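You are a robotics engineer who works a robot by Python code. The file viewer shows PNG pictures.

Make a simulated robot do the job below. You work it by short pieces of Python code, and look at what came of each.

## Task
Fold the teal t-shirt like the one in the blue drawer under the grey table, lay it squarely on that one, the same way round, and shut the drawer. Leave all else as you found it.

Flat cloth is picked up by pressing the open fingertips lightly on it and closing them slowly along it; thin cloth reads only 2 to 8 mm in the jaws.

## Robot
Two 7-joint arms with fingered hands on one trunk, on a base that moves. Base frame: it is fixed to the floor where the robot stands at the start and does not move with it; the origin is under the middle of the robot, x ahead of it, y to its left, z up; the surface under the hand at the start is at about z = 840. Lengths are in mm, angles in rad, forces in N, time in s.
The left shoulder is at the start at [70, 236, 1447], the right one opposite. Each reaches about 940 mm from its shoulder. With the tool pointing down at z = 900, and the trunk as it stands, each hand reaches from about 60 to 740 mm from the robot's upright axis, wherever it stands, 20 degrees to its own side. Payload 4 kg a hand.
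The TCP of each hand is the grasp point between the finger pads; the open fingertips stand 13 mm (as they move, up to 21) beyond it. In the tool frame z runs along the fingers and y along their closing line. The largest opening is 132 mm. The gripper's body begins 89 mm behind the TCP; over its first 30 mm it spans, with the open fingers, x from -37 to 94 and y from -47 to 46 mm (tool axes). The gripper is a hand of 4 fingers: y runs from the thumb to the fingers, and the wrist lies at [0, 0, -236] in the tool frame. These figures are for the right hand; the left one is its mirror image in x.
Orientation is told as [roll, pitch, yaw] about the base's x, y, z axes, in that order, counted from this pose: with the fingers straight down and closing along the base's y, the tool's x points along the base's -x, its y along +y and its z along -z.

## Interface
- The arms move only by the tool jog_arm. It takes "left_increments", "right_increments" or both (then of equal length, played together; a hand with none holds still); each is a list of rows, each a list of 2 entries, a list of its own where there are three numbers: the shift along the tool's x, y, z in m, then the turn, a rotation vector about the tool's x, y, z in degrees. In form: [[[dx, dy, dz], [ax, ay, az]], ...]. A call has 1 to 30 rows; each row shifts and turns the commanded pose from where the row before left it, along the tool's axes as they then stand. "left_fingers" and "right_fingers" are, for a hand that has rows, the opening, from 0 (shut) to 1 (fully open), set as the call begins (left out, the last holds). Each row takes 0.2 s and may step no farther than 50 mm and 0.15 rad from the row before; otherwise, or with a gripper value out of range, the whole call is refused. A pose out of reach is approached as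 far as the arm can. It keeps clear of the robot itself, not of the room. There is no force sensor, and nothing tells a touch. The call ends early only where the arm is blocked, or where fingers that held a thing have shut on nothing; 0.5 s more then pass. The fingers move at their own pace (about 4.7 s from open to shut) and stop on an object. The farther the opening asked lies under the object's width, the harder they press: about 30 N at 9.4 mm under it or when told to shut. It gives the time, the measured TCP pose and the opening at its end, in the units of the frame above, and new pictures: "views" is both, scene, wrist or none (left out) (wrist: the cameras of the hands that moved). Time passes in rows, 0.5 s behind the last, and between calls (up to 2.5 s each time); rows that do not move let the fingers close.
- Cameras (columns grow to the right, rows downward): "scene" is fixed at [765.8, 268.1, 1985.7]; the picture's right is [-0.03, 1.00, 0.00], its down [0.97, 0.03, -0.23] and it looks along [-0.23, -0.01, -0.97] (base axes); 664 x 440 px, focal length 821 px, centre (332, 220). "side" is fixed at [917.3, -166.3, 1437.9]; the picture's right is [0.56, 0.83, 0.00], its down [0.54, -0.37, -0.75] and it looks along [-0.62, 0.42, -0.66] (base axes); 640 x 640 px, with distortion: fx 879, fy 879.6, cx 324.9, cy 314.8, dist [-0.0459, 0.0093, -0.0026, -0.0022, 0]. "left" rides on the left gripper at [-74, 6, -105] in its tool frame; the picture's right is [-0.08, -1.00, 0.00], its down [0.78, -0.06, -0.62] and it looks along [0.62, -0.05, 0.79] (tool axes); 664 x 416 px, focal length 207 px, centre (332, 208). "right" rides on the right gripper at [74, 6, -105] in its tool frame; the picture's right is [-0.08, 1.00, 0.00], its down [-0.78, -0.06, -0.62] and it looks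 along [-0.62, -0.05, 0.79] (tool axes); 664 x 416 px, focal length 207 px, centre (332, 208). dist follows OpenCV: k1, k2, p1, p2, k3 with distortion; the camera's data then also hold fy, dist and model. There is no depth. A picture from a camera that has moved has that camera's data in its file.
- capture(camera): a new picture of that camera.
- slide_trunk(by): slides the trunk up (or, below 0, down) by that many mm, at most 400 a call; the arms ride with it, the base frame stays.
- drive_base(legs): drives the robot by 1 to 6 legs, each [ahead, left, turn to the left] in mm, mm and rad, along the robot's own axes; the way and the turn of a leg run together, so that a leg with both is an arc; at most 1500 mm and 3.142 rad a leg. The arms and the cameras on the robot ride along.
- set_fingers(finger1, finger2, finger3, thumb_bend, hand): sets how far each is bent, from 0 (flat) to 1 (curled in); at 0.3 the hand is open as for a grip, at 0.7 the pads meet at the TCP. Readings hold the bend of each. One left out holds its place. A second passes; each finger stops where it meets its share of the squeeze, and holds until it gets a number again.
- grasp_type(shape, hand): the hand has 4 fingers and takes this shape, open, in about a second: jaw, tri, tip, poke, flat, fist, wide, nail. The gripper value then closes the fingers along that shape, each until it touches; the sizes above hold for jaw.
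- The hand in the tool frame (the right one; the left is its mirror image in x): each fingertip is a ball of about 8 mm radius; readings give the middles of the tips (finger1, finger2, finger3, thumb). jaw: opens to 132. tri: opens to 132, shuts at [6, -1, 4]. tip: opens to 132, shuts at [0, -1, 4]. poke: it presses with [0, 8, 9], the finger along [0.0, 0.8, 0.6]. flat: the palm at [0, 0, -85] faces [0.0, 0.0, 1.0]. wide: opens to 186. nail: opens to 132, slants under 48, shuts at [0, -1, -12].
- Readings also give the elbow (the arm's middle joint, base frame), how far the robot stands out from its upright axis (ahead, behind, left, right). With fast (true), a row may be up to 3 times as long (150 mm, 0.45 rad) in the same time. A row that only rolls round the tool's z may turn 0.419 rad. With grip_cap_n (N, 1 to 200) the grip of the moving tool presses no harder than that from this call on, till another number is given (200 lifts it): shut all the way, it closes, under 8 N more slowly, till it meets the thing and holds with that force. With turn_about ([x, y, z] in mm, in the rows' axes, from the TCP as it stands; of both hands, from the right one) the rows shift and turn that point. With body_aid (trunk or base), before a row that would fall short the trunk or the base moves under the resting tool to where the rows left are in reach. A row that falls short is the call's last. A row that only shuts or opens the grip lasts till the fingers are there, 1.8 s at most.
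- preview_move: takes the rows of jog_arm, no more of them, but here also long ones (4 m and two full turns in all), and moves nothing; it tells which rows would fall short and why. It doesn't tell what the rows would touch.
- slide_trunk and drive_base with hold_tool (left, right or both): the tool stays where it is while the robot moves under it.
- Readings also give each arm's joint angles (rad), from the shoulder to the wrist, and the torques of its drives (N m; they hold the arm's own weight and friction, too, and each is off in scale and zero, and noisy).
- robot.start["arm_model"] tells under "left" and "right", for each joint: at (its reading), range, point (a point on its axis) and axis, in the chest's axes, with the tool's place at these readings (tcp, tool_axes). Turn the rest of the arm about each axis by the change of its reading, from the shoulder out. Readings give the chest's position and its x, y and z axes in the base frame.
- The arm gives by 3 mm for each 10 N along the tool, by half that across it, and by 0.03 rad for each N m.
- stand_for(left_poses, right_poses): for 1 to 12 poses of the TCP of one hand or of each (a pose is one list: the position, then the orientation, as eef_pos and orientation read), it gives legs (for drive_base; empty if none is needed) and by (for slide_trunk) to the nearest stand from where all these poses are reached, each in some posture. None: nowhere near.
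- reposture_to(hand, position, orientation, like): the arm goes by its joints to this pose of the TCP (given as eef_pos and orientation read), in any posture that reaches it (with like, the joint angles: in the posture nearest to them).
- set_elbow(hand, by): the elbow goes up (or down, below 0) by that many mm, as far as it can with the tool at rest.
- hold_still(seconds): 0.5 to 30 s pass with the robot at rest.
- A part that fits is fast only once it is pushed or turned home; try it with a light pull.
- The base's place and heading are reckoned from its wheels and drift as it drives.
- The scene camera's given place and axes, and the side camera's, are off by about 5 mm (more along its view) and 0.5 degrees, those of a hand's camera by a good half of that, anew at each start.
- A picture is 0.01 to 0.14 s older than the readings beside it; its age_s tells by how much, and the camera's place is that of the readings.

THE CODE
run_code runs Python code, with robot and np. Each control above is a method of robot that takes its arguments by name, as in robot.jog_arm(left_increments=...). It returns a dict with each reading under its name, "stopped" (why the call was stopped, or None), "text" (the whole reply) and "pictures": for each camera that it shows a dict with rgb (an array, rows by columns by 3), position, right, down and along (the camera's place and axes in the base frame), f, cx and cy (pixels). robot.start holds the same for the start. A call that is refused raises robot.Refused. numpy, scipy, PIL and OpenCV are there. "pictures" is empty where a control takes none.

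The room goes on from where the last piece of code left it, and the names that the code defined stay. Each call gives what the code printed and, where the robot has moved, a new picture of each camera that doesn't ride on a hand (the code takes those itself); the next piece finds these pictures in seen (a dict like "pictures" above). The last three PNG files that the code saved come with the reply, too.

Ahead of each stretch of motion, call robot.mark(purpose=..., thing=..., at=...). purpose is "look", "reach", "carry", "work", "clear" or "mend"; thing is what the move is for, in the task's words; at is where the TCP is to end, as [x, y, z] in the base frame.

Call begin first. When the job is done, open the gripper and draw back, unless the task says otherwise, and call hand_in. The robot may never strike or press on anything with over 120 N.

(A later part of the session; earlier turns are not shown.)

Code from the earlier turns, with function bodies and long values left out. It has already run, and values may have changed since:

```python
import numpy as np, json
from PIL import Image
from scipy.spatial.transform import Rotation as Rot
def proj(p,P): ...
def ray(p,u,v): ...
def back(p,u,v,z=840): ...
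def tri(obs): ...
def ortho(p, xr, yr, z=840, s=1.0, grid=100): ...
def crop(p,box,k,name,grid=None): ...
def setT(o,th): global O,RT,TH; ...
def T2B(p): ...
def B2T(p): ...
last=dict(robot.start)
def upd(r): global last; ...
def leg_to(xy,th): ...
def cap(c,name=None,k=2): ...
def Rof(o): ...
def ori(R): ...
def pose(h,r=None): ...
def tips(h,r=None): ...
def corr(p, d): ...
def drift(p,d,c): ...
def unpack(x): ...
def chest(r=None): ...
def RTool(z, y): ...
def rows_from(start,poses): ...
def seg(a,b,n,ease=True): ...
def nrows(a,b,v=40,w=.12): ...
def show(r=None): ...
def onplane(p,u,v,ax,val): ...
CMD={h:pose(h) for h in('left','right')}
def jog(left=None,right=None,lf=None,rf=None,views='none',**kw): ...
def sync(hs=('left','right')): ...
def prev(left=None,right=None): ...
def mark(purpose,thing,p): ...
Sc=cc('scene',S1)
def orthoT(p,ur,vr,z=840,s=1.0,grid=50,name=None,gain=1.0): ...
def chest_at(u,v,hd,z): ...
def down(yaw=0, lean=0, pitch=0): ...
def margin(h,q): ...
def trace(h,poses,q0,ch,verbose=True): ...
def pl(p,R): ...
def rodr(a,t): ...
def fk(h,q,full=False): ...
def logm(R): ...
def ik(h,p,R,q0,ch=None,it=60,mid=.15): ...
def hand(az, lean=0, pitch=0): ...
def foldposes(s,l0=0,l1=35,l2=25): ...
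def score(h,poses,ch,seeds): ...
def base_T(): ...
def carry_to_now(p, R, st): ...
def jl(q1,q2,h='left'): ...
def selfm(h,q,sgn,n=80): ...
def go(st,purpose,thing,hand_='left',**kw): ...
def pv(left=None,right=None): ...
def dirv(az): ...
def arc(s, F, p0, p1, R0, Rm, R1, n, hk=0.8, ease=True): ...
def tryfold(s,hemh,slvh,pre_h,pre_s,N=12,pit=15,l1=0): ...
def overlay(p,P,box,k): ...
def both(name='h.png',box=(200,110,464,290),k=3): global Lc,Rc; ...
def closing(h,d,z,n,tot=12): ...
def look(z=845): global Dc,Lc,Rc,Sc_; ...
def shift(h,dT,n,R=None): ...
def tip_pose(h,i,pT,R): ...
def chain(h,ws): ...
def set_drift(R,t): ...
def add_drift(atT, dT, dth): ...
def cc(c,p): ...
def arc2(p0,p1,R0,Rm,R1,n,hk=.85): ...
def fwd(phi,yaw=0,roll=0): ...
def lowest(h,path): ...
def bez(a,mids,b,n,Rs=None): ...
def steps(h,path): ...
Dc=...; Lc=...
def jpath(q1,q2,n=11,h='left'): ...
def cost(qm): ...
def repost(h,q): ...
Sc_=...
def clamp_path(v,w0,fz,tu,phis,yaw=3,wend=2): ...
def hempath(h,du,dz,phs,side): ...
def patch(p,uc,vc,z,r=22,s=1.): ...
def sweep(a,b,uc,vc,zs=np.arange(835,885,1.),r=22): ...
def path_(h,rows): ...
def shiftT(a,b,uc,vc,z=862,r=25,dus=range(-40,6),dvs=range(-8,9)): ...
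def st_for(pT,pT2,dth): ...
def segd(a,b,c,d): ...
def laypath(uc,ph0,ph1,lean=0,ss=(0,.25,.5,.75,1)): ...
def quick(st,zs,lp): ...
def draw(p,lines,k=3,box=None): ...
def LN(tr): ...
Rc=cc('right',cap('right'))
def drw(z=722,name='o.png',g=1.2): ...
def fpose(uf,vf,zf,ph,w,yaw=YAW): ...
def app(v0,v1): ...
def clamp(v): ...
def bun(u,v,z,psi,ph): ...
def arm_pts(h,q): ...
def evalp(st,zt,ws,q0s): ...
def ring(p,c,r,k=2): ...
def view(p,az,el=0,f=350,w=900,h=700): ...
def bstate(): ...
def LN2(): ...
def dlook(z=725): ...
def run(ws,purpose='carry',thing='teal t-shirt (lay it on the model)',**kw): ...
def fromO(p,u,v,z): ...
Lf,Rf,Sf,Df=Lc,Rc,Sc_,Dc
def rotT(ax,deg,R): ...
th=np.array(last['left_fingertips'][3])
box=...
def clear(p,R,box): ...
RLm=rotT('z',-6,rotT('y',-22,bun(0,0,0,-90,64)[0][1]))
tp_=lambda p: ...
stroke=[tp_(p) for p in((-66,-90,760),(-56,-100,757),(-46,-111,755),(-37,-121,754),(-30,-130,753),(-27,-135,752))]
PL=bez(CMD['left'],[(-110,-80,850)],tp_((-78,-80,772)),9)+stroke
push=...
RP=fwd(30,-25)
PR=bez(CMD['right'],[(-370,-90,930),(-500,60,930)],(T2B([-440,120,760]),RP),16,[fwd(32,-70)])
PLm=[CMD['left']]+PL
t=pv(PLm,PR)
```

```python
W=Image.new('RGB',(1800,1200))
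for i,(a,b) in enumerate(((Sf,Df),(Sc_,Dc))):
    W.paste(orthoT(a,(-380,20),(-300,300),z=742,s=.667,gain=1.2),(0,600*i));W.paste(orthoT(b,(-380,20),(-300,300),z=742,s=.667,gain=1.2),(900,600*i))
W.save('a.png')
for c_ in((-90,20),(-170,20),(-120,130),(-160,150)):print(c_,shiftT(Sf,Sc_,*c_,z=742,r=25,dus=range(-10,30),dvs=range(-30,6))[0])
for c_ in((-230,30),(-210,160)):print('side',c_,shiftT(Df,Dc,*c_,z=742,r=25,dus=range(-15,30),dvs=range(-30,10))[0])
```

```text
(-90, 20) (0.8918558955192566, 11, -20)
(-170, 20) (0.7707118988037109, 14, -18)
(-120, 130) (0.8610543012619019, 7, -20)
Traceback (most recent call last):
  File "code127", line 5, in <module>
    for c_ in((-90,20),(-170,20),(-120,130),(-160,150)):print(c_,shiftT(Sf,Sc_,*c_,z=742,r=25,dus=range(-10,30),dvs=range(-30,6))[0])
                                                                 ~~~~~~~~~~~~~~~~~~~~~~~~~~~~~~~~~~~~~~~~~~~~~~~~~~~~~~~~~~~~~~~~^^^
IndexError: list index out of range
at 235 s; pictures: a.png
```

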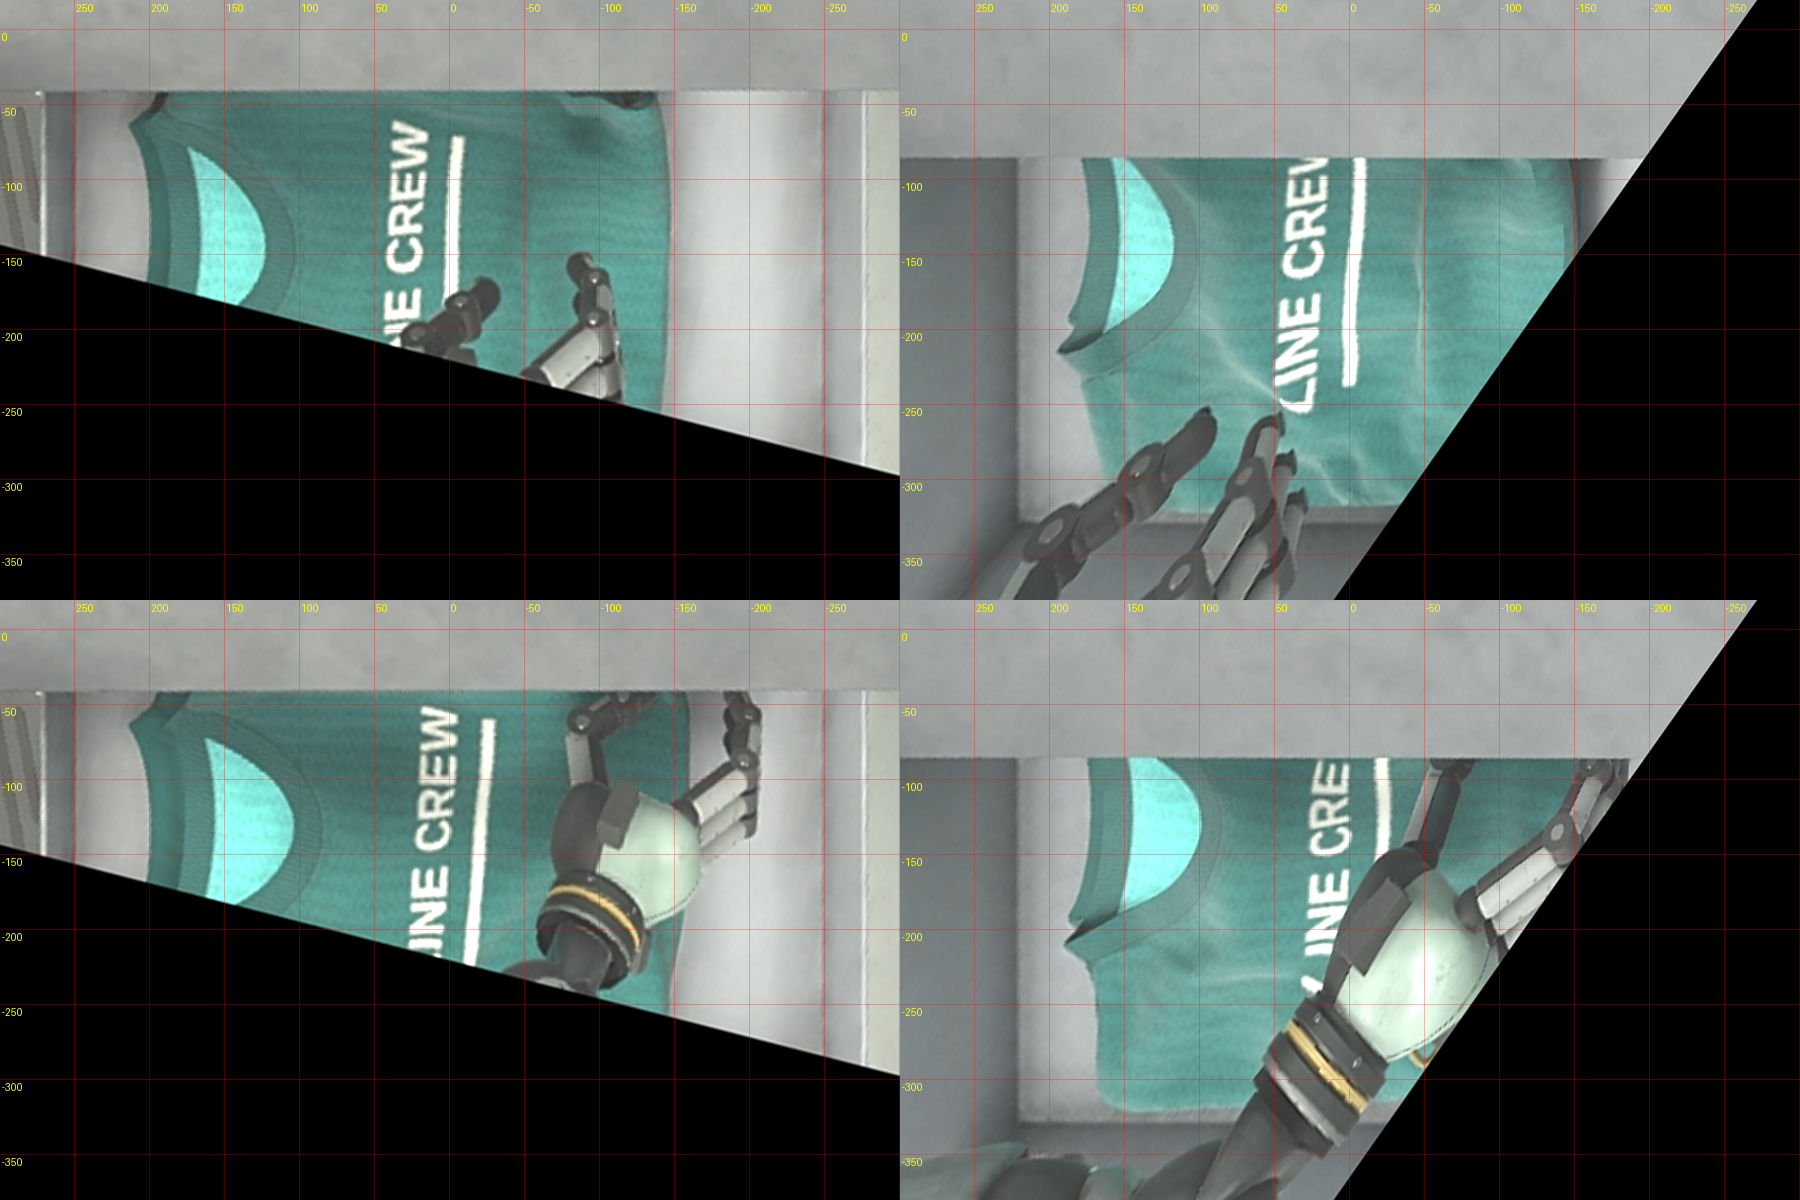

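```python
P1=[tp_(p) for p in((-30,-131,752),(-34,-126,753),(-37,-123,760),(-42,-121,774))]
RLe=bun(0,0,0,-90,62)[0][1]
PL=P1+bez(P1[-1],[(-80,-130,850)],(T2B([-90,-10,950]),RLe),9)
for p,R in PL[:8]:print(B2T(p).round(0),clear(p,R,box))
t=pv(left=PL);print(t,steps('left',PL))
if 'every row' in t:
    mark('clear','teal t-shirt',PL[-1][0]);jog(left=PL);show();look(738)
    W=Image.new('RGB',(1800,1200))
    for i,p in enumerate((Lf,Lc,Sc_,Dc)):W.paste(orthoT(p,(-370,30),(-300,300),z=738,s=.667,gain=1.2),(900*(i%2),600*(i//2)))
    W.save('o.png')
```

```text
[ -37. -156.  769.] (np.float64(10.0), np.float64(8.0))
[ -41. -151.  770.] (np.float64(14.0), np.float64(4.0))
[ -44. -148.  777.] (np.float64(14.0), np.float64(1.0))
[ -49. -146.  791.] (np.float64(15.0), np.float64(-4.0))
[ -57. -140.  807.] (np.float64(18.0), np.float64(-12.0))
[ -64. -130.  826.] (np.float64(20.0), np.float64(-66.0))
[ -71. -116.  846.] (np.float64(28.0), np.float64(-102.0))
[-76. -99. 867.] (np.float64(37.0), np.float64(-999.0))
every row is in reach (np.float64(27.7), np.float64(0.051))
left err(T) [-1.8 -0.1  0. ] rot [ 0.    -0.005 -0.001]
t 239.0 stopped None base [-179.9, 501.4, -1.103] chest [-176.3, 498.5, 1326.2]
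left T [-91.8 -10.1 950. ] z [ 0.184 -0.453 -0.872] y [ 0.101 -0.874  0.475] w 43.2 q [0.333, 0.307, -0.639, 1.965, 0.469, -1.716, 0.15] elb [   8.  391. 1016.]
right T [-441.3  119.4  759.8] z [ 0.784 -0.368 -0.5  ] y [ 0.454 -0.21   0.866] w 17.6 q [-0.113, 1.011, -0.899, 1.766, -0.021, 0.171, 0.504] elb [-842.  365. 1120.]
at 239 s; pictures: scene, side, h.png, o.png
```

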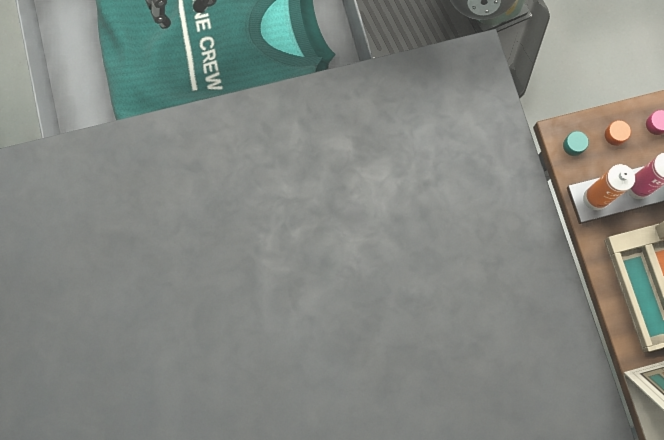

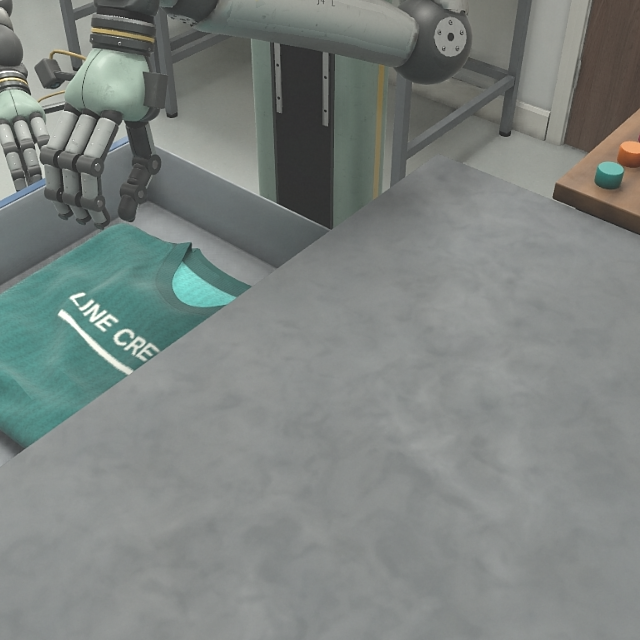

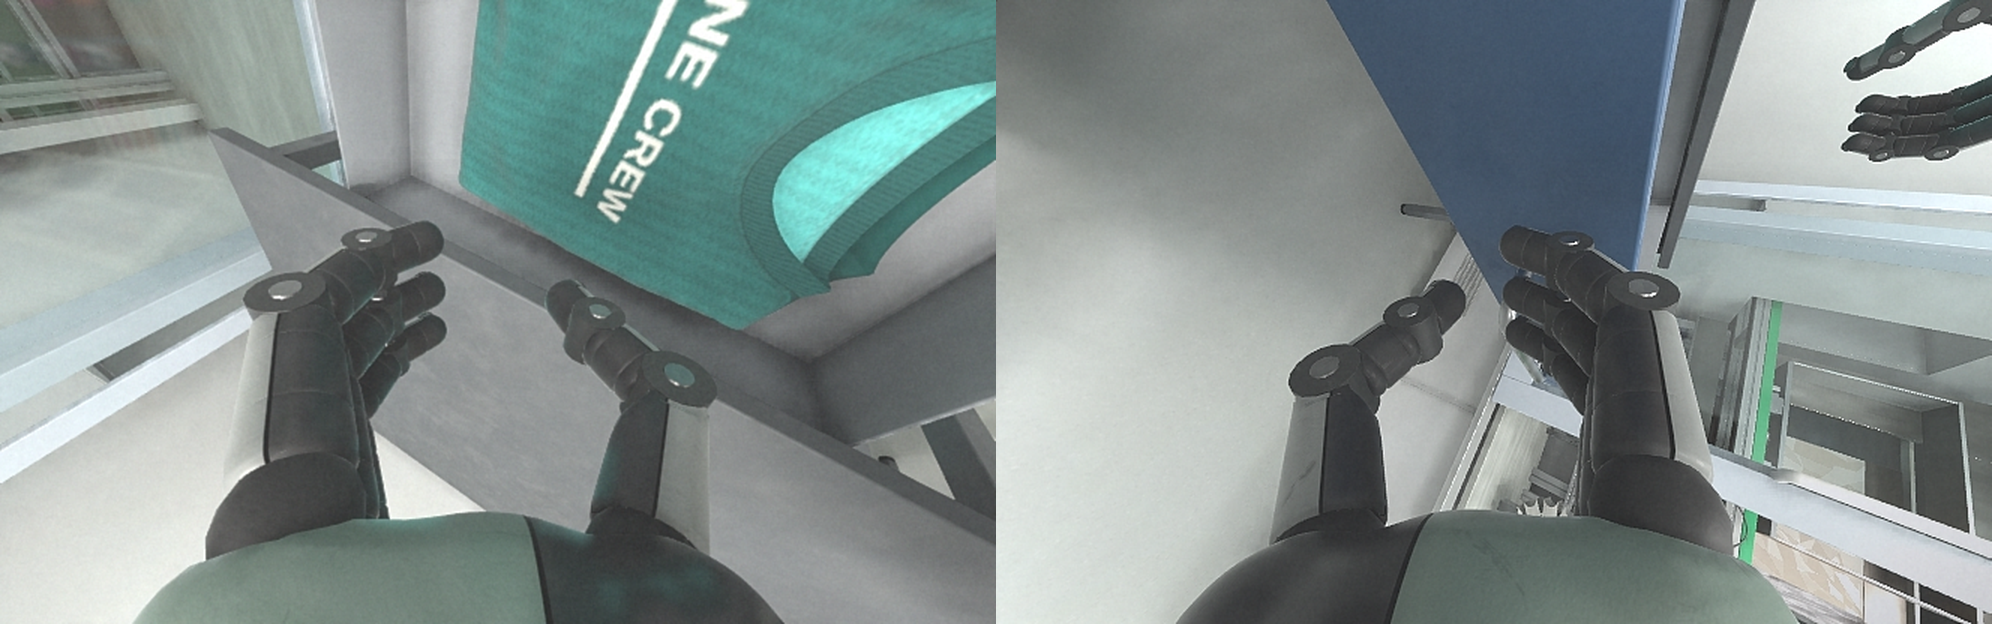

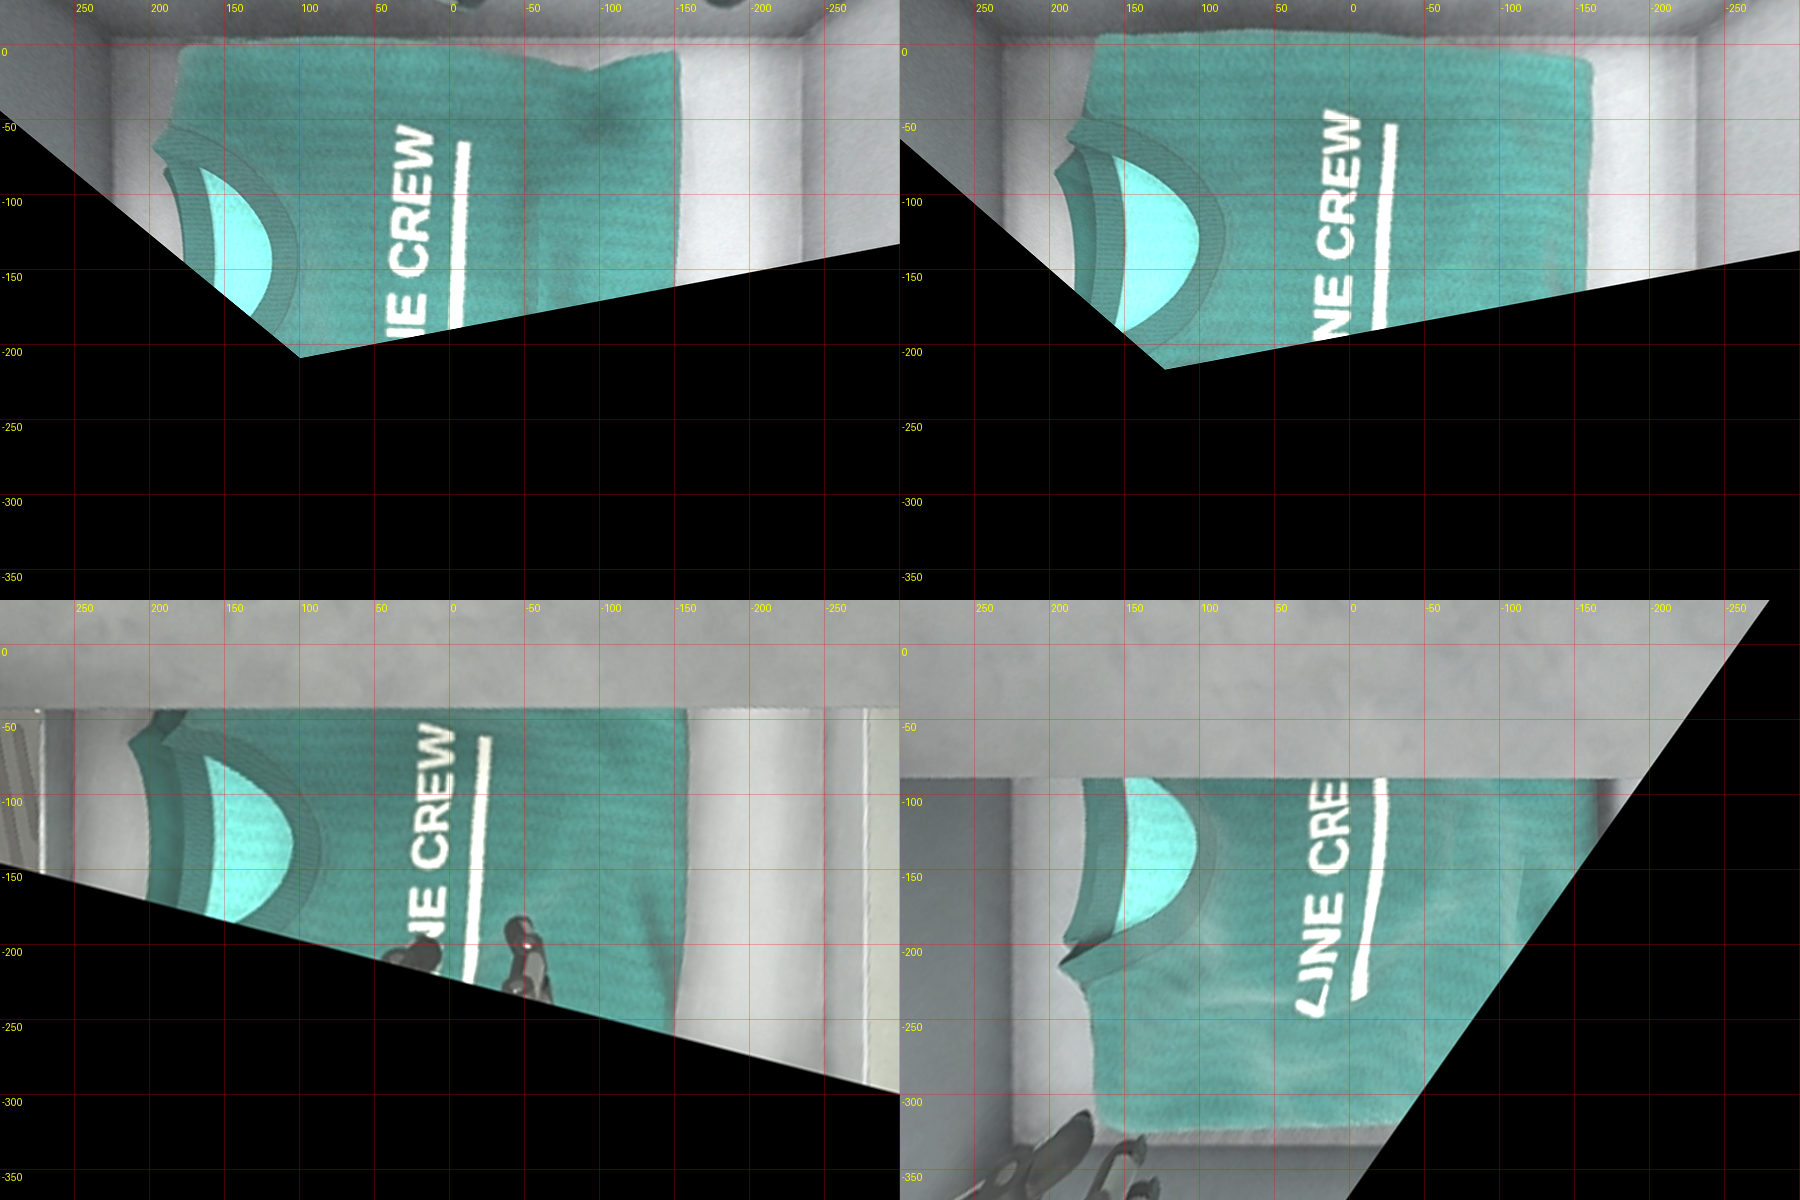

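```python
Lg,Sg,Dg=Lc,Sc_,Dc
RS=rotT('y',-4,fwd(88,-90));ps=lambda u,v,z:(T2B([u,v,z]),RS)
PL=bez(CMD['left'],[(-75,110,880)],ps(-62,120,775),9)+[ps(-61,120,760),ps(-61,120,751),ps(-61,121,749),ps(-63,127,749),ps(-65,134,749),ps(-66,139,749)]
for p,R in PL[5:]:print(B2T(p).round(0),clear(p,R,box))
t=pv(left=PL);print(t,steps('left',PL));_=trace('left',PL[2::3],last['left_joint angles'],chest())
if 'every row' in t:
    mark('mend','teal t-shirt (square it on the model)',PL[-1][0]);jog(left=PL,lf=.28);show();look(738)
    W=Image.new('RGB',(1800,1200))
    for i,p in enumerate((Sg,Dg,Sc_,Dc)):W.paste(orthoT(p,(-370,30),(-300,300),z=738,s=.667,gain=1.2),(900*(i%2),600*(i//2)))
    W.save('o.png');print(B2T(tips('left')))
```

```text
[-71. 100. 842.] (np.float64(30.0), np.float64(-999.0))
[-68. 111. 818.] (np.float64(25.0), np.float64(-28.0))
[-65. 117. 795.] (np.float64(19.0), np.float64(-23.0))
[-62. 120. 775.] (np.float64(14.0), np.float64(-18.0))
[-61. 120. 760.] (np.float64(11.0), np.float64(-15.0))
[-61. 120. 751.] (np.float64(11.0), np.float64(-15.0))
[-61. 121. 749.] (np.float64(11.0), np.float64(-13.0))
[-63. 127. 749.] (np.float64(13.0), np.float64(-15.0))
[-65. 134. 749.] (np.float64(15.0), np.float64(-17.0))
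[-66. 139. 749.] (np.float64(16.0), np.float64(-18.0))
every row is in reach (np.float64(29.2), np.float64(0.062))
   left [-82.  47. 909.] [ 0.12  0.19 -0.37  2.02  0.11 -1.75  0.2 ] err 0.0 0.0 m 0.25 elb [-39. 448. 990.]
   left [-71. 100. 842.] [-0.01  0.15 -0.29  1.96  0.15 -1.75  0.01] err 0.0 0.0 m 0.25 elb [-58. 487. 982.]
   left [-62. 120. 775.] [-0.01  0.11 -0.25  1.77  0.23 -1.71 -0.17] err 0.0 0.0 m 0.3 elb [-73. 485. 981.]
   left [-61. 121. 749.] [-0.01  0.1  -0.26  1.7   0.33 -1.64 -0.25] err 0.0 0.0 m 0.37 elb [-76. 486. 980.]
   left [-66. 139. 749.] [-0.07  0.11 -0.27  1.76  0.31 -1.64 -0.22] err 0.0 0.0 m 0.37 elb [-75. 504. 980.]
left err(T) [-1.6 -0.5  0.8] rot [-0.002 -0.     0.004]
t 242.4 stopped None base [-179.9, 501.4, -1.103] chest [-176.6, 499.0, 1326.0]
left T [-67.6 138.5 749.8] z [ 0.07  -0.037 -0.997] y [ 0.002 -0.999  0.037] w 38.4 q [-0.058, 0.131, -0.321, 1.766, 0.426, -1.648, -0.281] elb [-67. 503. 979.]
right T [-441.5  119.5  759.8] z [ 0.784 -0.368 -0.5  ] y [ 0.454 -0.21   0.866] w 17.6 q [-0.112, 1.011, -0.899, 1.766, -0.023, 0.171, 0.506] elb [-842.  365. 1120.]
[[-89.536 111.184 744.349]
 [-67.487 112.88  745.736]
 [-44.512 110.973 747.019]
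 [-68.189 166.345 746.528]]
at 242 s; pictures: scene, side, h.png, o.png
```

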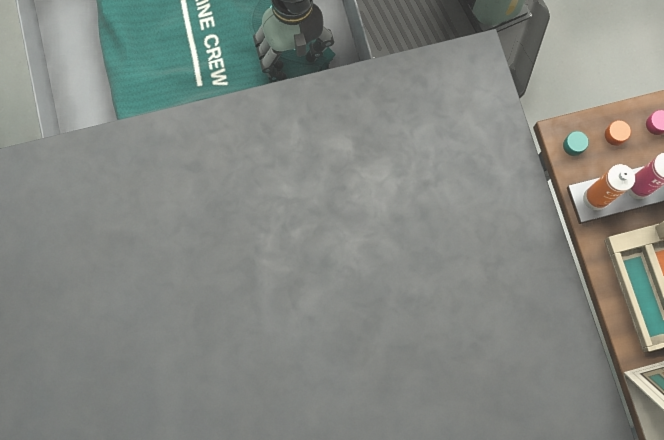

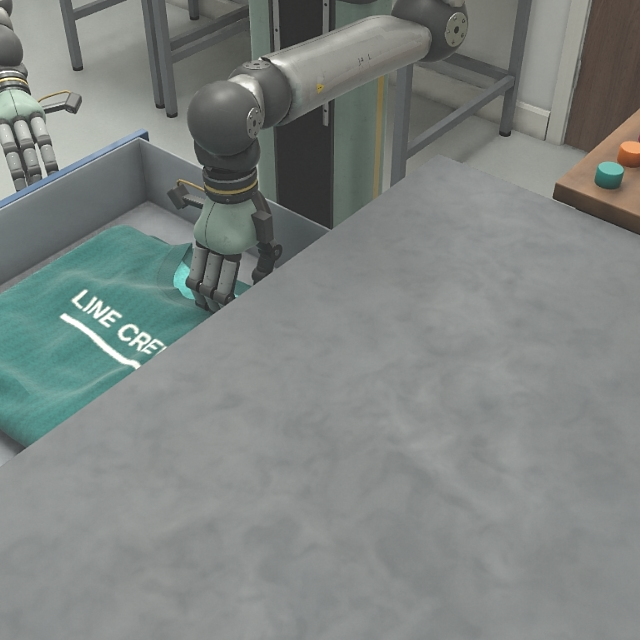

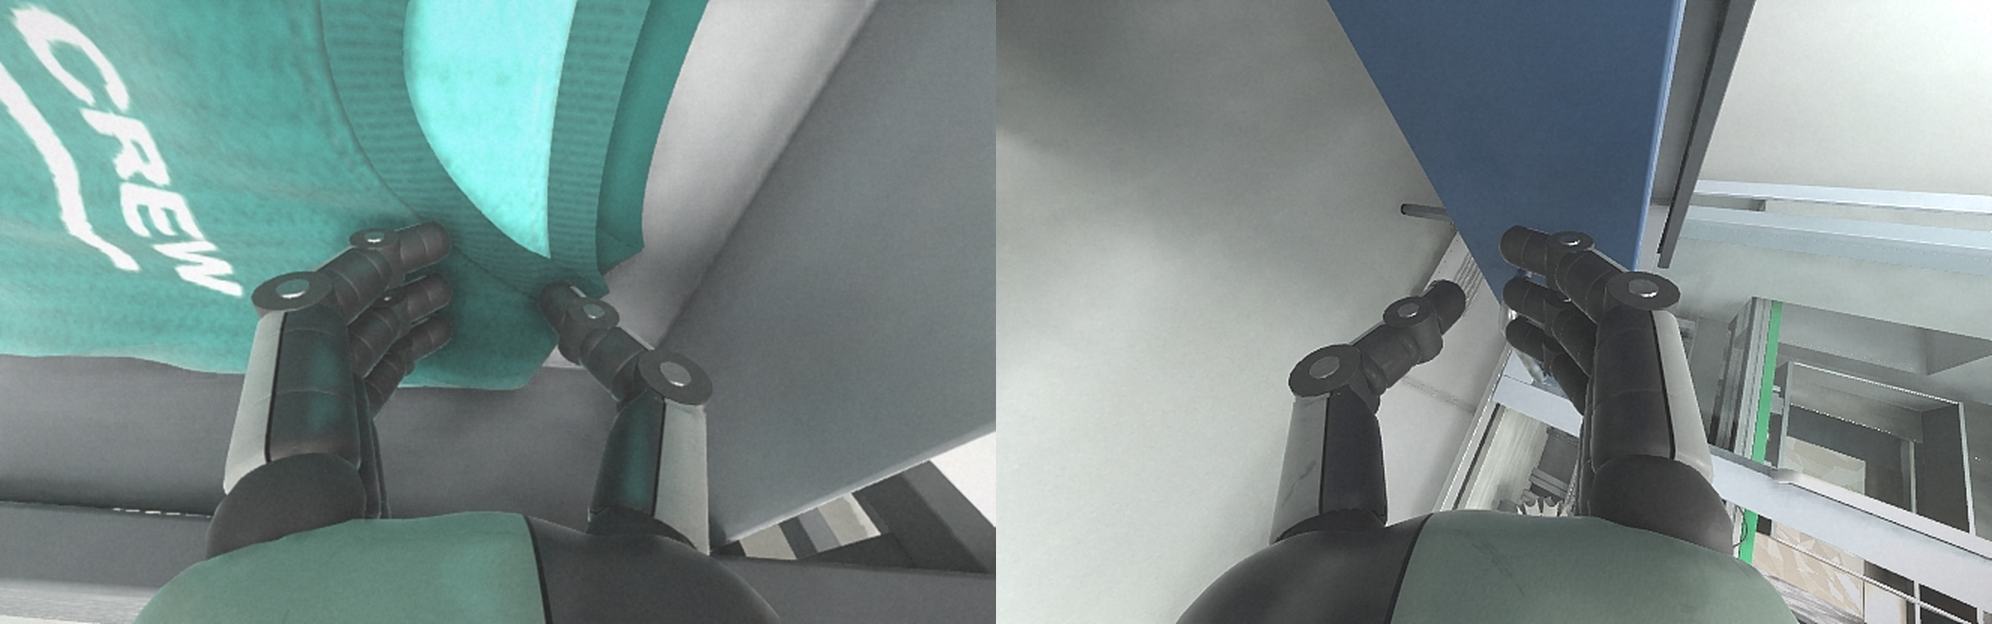

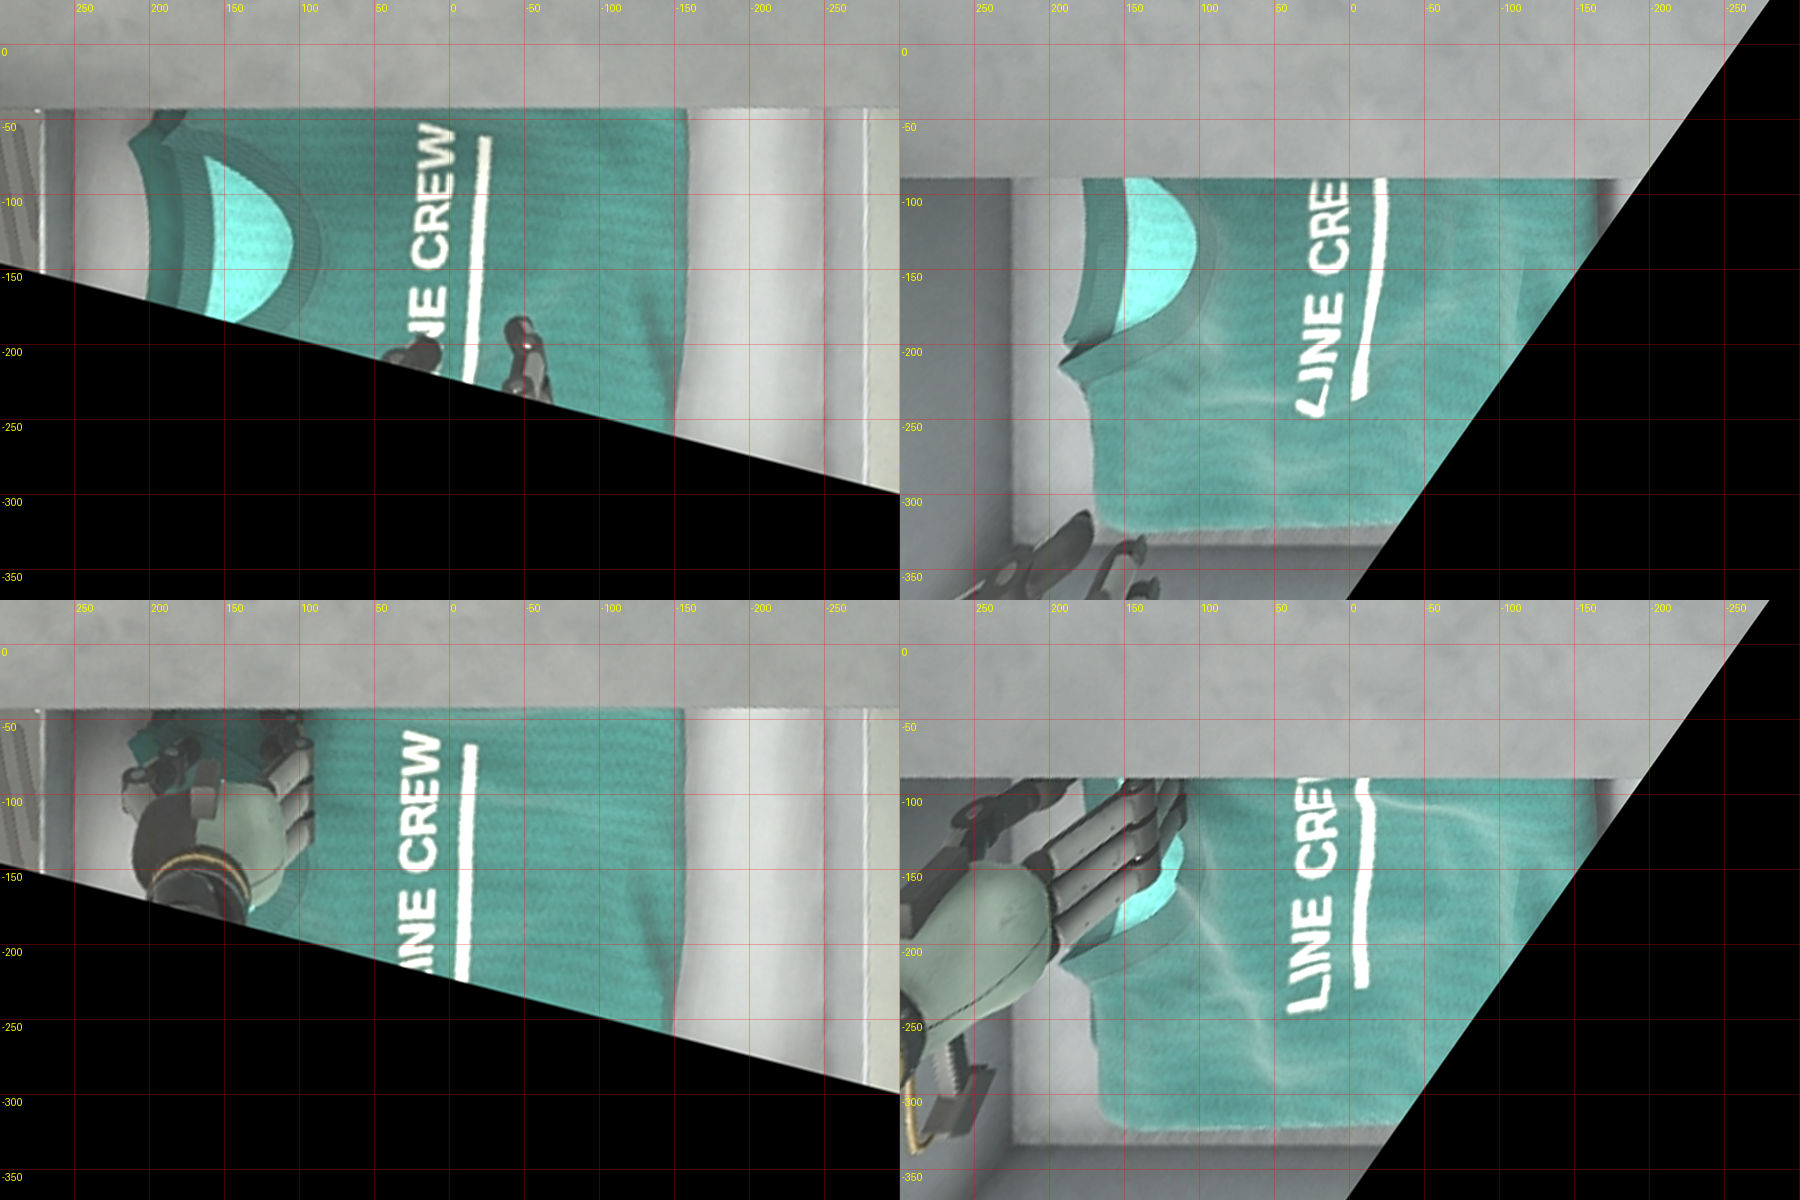

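```python
PL=[ps(-66,141,746),ps(-67,146,746),ps(-68,151,746),ps(-68,152,747),ps(-68,152,757),ps(-69,151,775)]
PL+=bez(PL[-1],[(-72,140,880)],(T2B([-80,30,965]),bun(0,0,0,-90,66)[0][1]),8)
t=pv(left=PL);print(t,steps('left',PL))
if 'every row' in t:
    mark('mend','teal t-shirt (square it on the model)',PL[3][0]);jog(left=PL[:4])
    mark('clear','teal t-shirt',PL[-1][0]);jog(left=PL[4:]);show();look(738)
    W=Image.new('RGB',(1800,1200))
    for i,p in enumerate((Lf,Lc,Sc_,Dc)):W.paste(orthoT(p,(-370,30),(-300,300),z=738,s=.667,gain=1.2),(900*(i%2),600*(i//2)))
    W.save('o.png')
```

```text
every row is in reach (np.float64(33.1), np.float64(0.059))
left err(T) [-1.4  0.   1.1] rot [-0.002 -0.     0.002]
left err(T) [-1.7 -0.3  0.2] rot [0.003 0.001 0.003]
t 246.3 stopped None base [-179.9, 501.4, -1.103] chest [-176.3, 498.4, 1325.8]
left T [-81.7  29.7 965.2] z [ 0.18  -0.388 -0.904] y [ 0.107 -0.906  0.41 ] w 38.0 q [0.297, 0.34, -0.592, 2.08, 0.426, -1.861, 0.157] elb [  17.  405. 1015.]
right T [-441.4  119.2  759.7] z [ 0.784 -0.368 -0.5  ] y [ 0.454 -0.21   0.866] w 17.6 q [-0.113, 1.012, -0.899, 1.768, -0.021, 0.171, 0.506] elb [-842.  365. 1120.]
at 246 s; pictures: scene, side, h.png, o.png
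```

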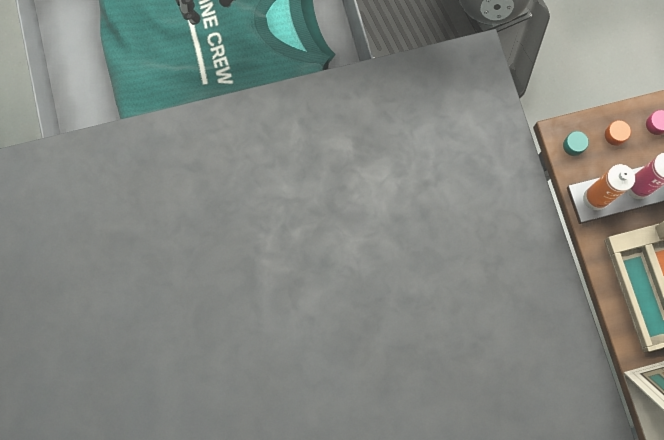

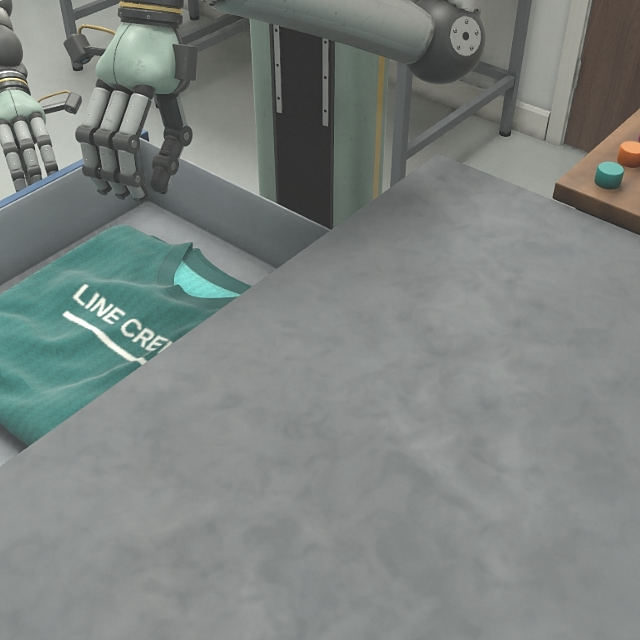

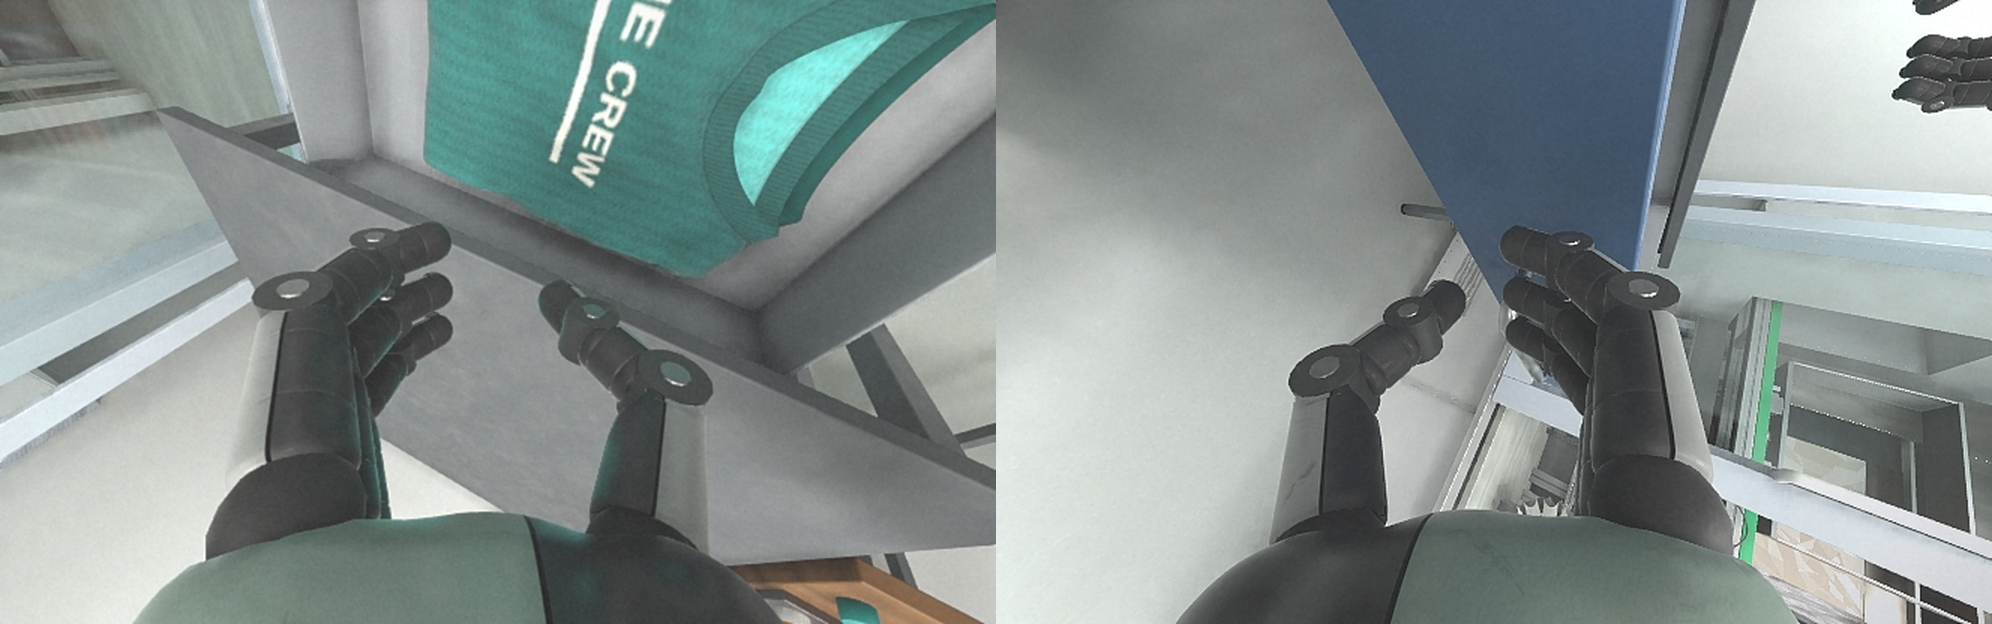

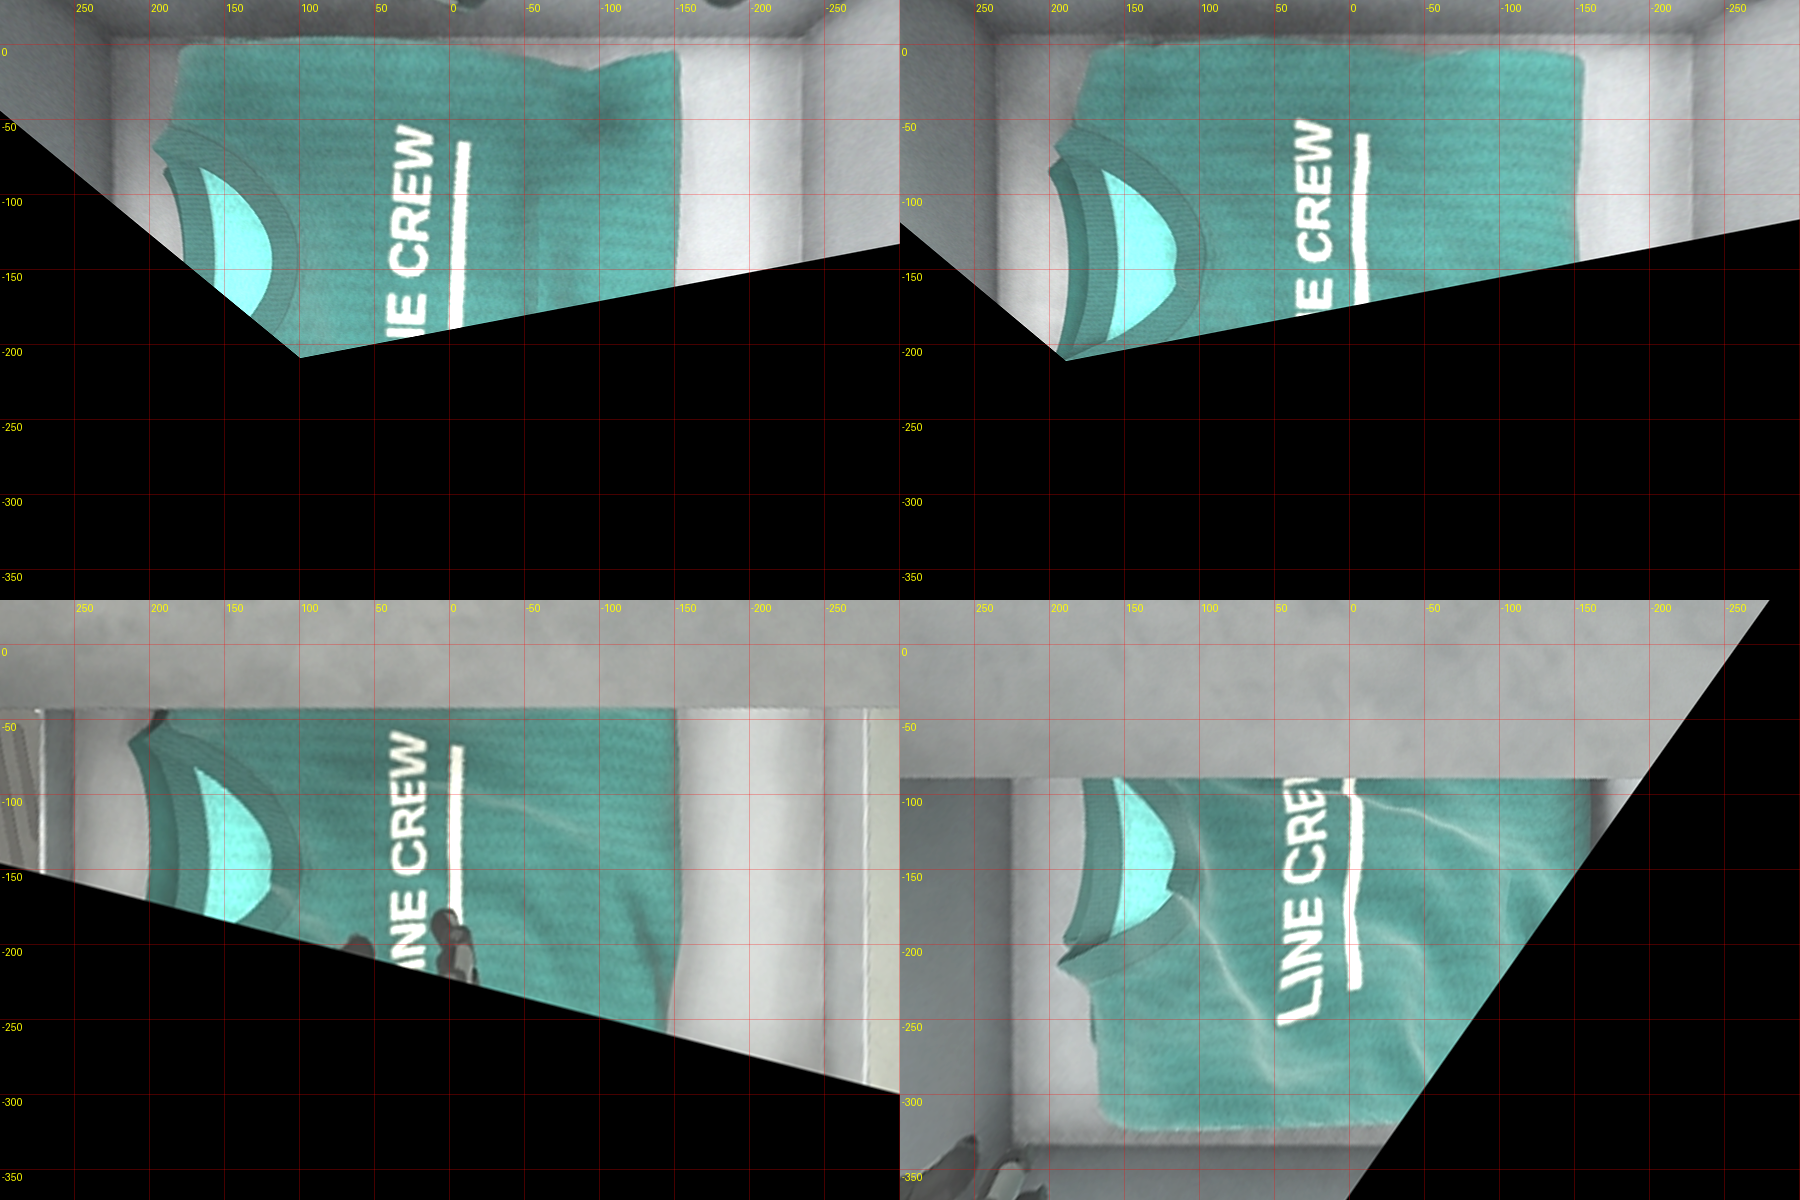

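```python
Lh,Sh,Dh=Lc,Sc_,Dc
tp=B2T(tips('right'));print(tp)
for px,z in(((220.5,0),700),((330,186),700),((447,0),810),((424,170),810)):print(px,z,B2T(onplane(Rc,*px,2,z)).round(1))
off=tp[:,0].max()+9-B2T(pose('right')[0])[0];print('tip ahead of TCP',off)
draw(Rc,[([-385,-275,700],[-385,275,700]),([-385,-275,810],[-385,275,810]),([0,-451,840],[0,451,840]),([0,-451,815],[0,451,815])],3,(200,0,520,260)).save('a.png')
```

```text
[[-420.265  135.176  771.007]
 [-430.439  114.321  770.584]
 [-440.739   94.188  770.633]
 [-447.5    122.234  743.222]]
(220.5, 0) 700 [-628.7  302.4  700. ]
(330, 186) 700 [-671.6  122.2  700. ]
(447, 0) 810 [-643.5  295.5  810. ]
(424, 170) 810 [-663.5  205.7  810. ]
tip ahead of TCP 30.08971544513861
at 246 s; pictures: a.png
```

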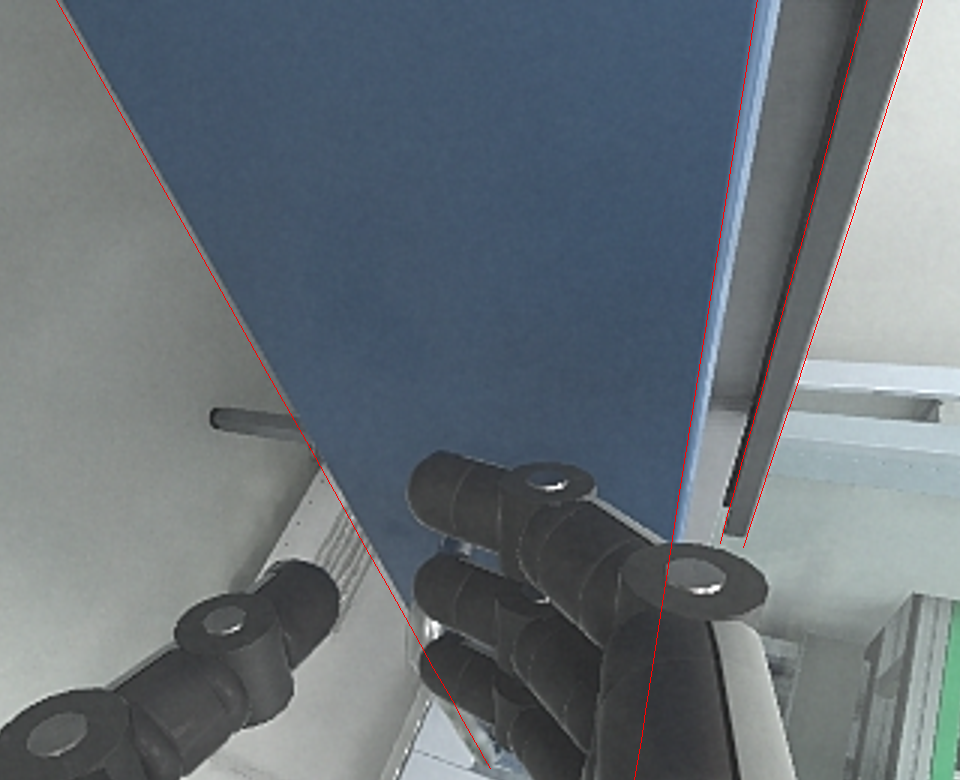

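```python
us=[-428,-418,-411,-401,-385,-363,-336,-306,-276,-246,-216,-186,-156,-128,-103,-82,-66,-54,-46,-41,-37]
PR=[(T2B([u,121,max(752,758-3*k)]),RP) for k,u in enumerate(us)]
t=pv(right=PR+[(T2B([-20,121,752]),RP)]);print(t,steps('right',PR))
if 'every row' in t:
    mark('work','blue drawer (push shut)',T2B([-33,121,752]));jog(right=PR);show();print(last['right_joint torques'],last['right_fingertips']);look(744)
    W=Image.new('RGB',(1800,800))
    W.paste(orthoT(Sc_,(-100,60),(-300,300),z=744,s=.4),(0,0));W.paste(orthoT(Sc,(-100,60),(-300,300),z=744,s=.4),(0,400));W.save('o.png')
```

```text
every row is in reach (np.float64(30.0), np.float64(0.0))
right err(T) [-2.2 -0.  -0.9] rot [-0.001  0.003  0.001]
t 251.0 stopped None base [-179.9, 501.4, -1.103] chest [-174.3, 499.0, 1326.1]
left T [-80.6  30.5 965.4] z [ 0.179 -0.39  -0.903] y [ 0.105 -0.905  0.412] w 38.0 q [0.295, 0.342, -0.592, 2.084, 0.426, -1.859, 0.157] elb [  17.  405. 1015.]
right T [-39.2 121.  751.1] z [ 0.784 -0.366 -0.502] y [ 0.456 -0.21   0.865] w 17.6 q [0.216, 0.065, -1.114, 1.274, 0.024, -0.288, 0.262] elb [-543.  330.  989.]
[8.42, -8.26, 1.73, 12.46, 0.21, 0.97, -0.06] [[23.2, 16.9, 5.4], [0.2, 15.4, 4.9], [-22.4, 15.0, 4.2], [0.2, -17.7, 2.3]]
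at 251 s; pictures: scene, side, h.png, o.png
```

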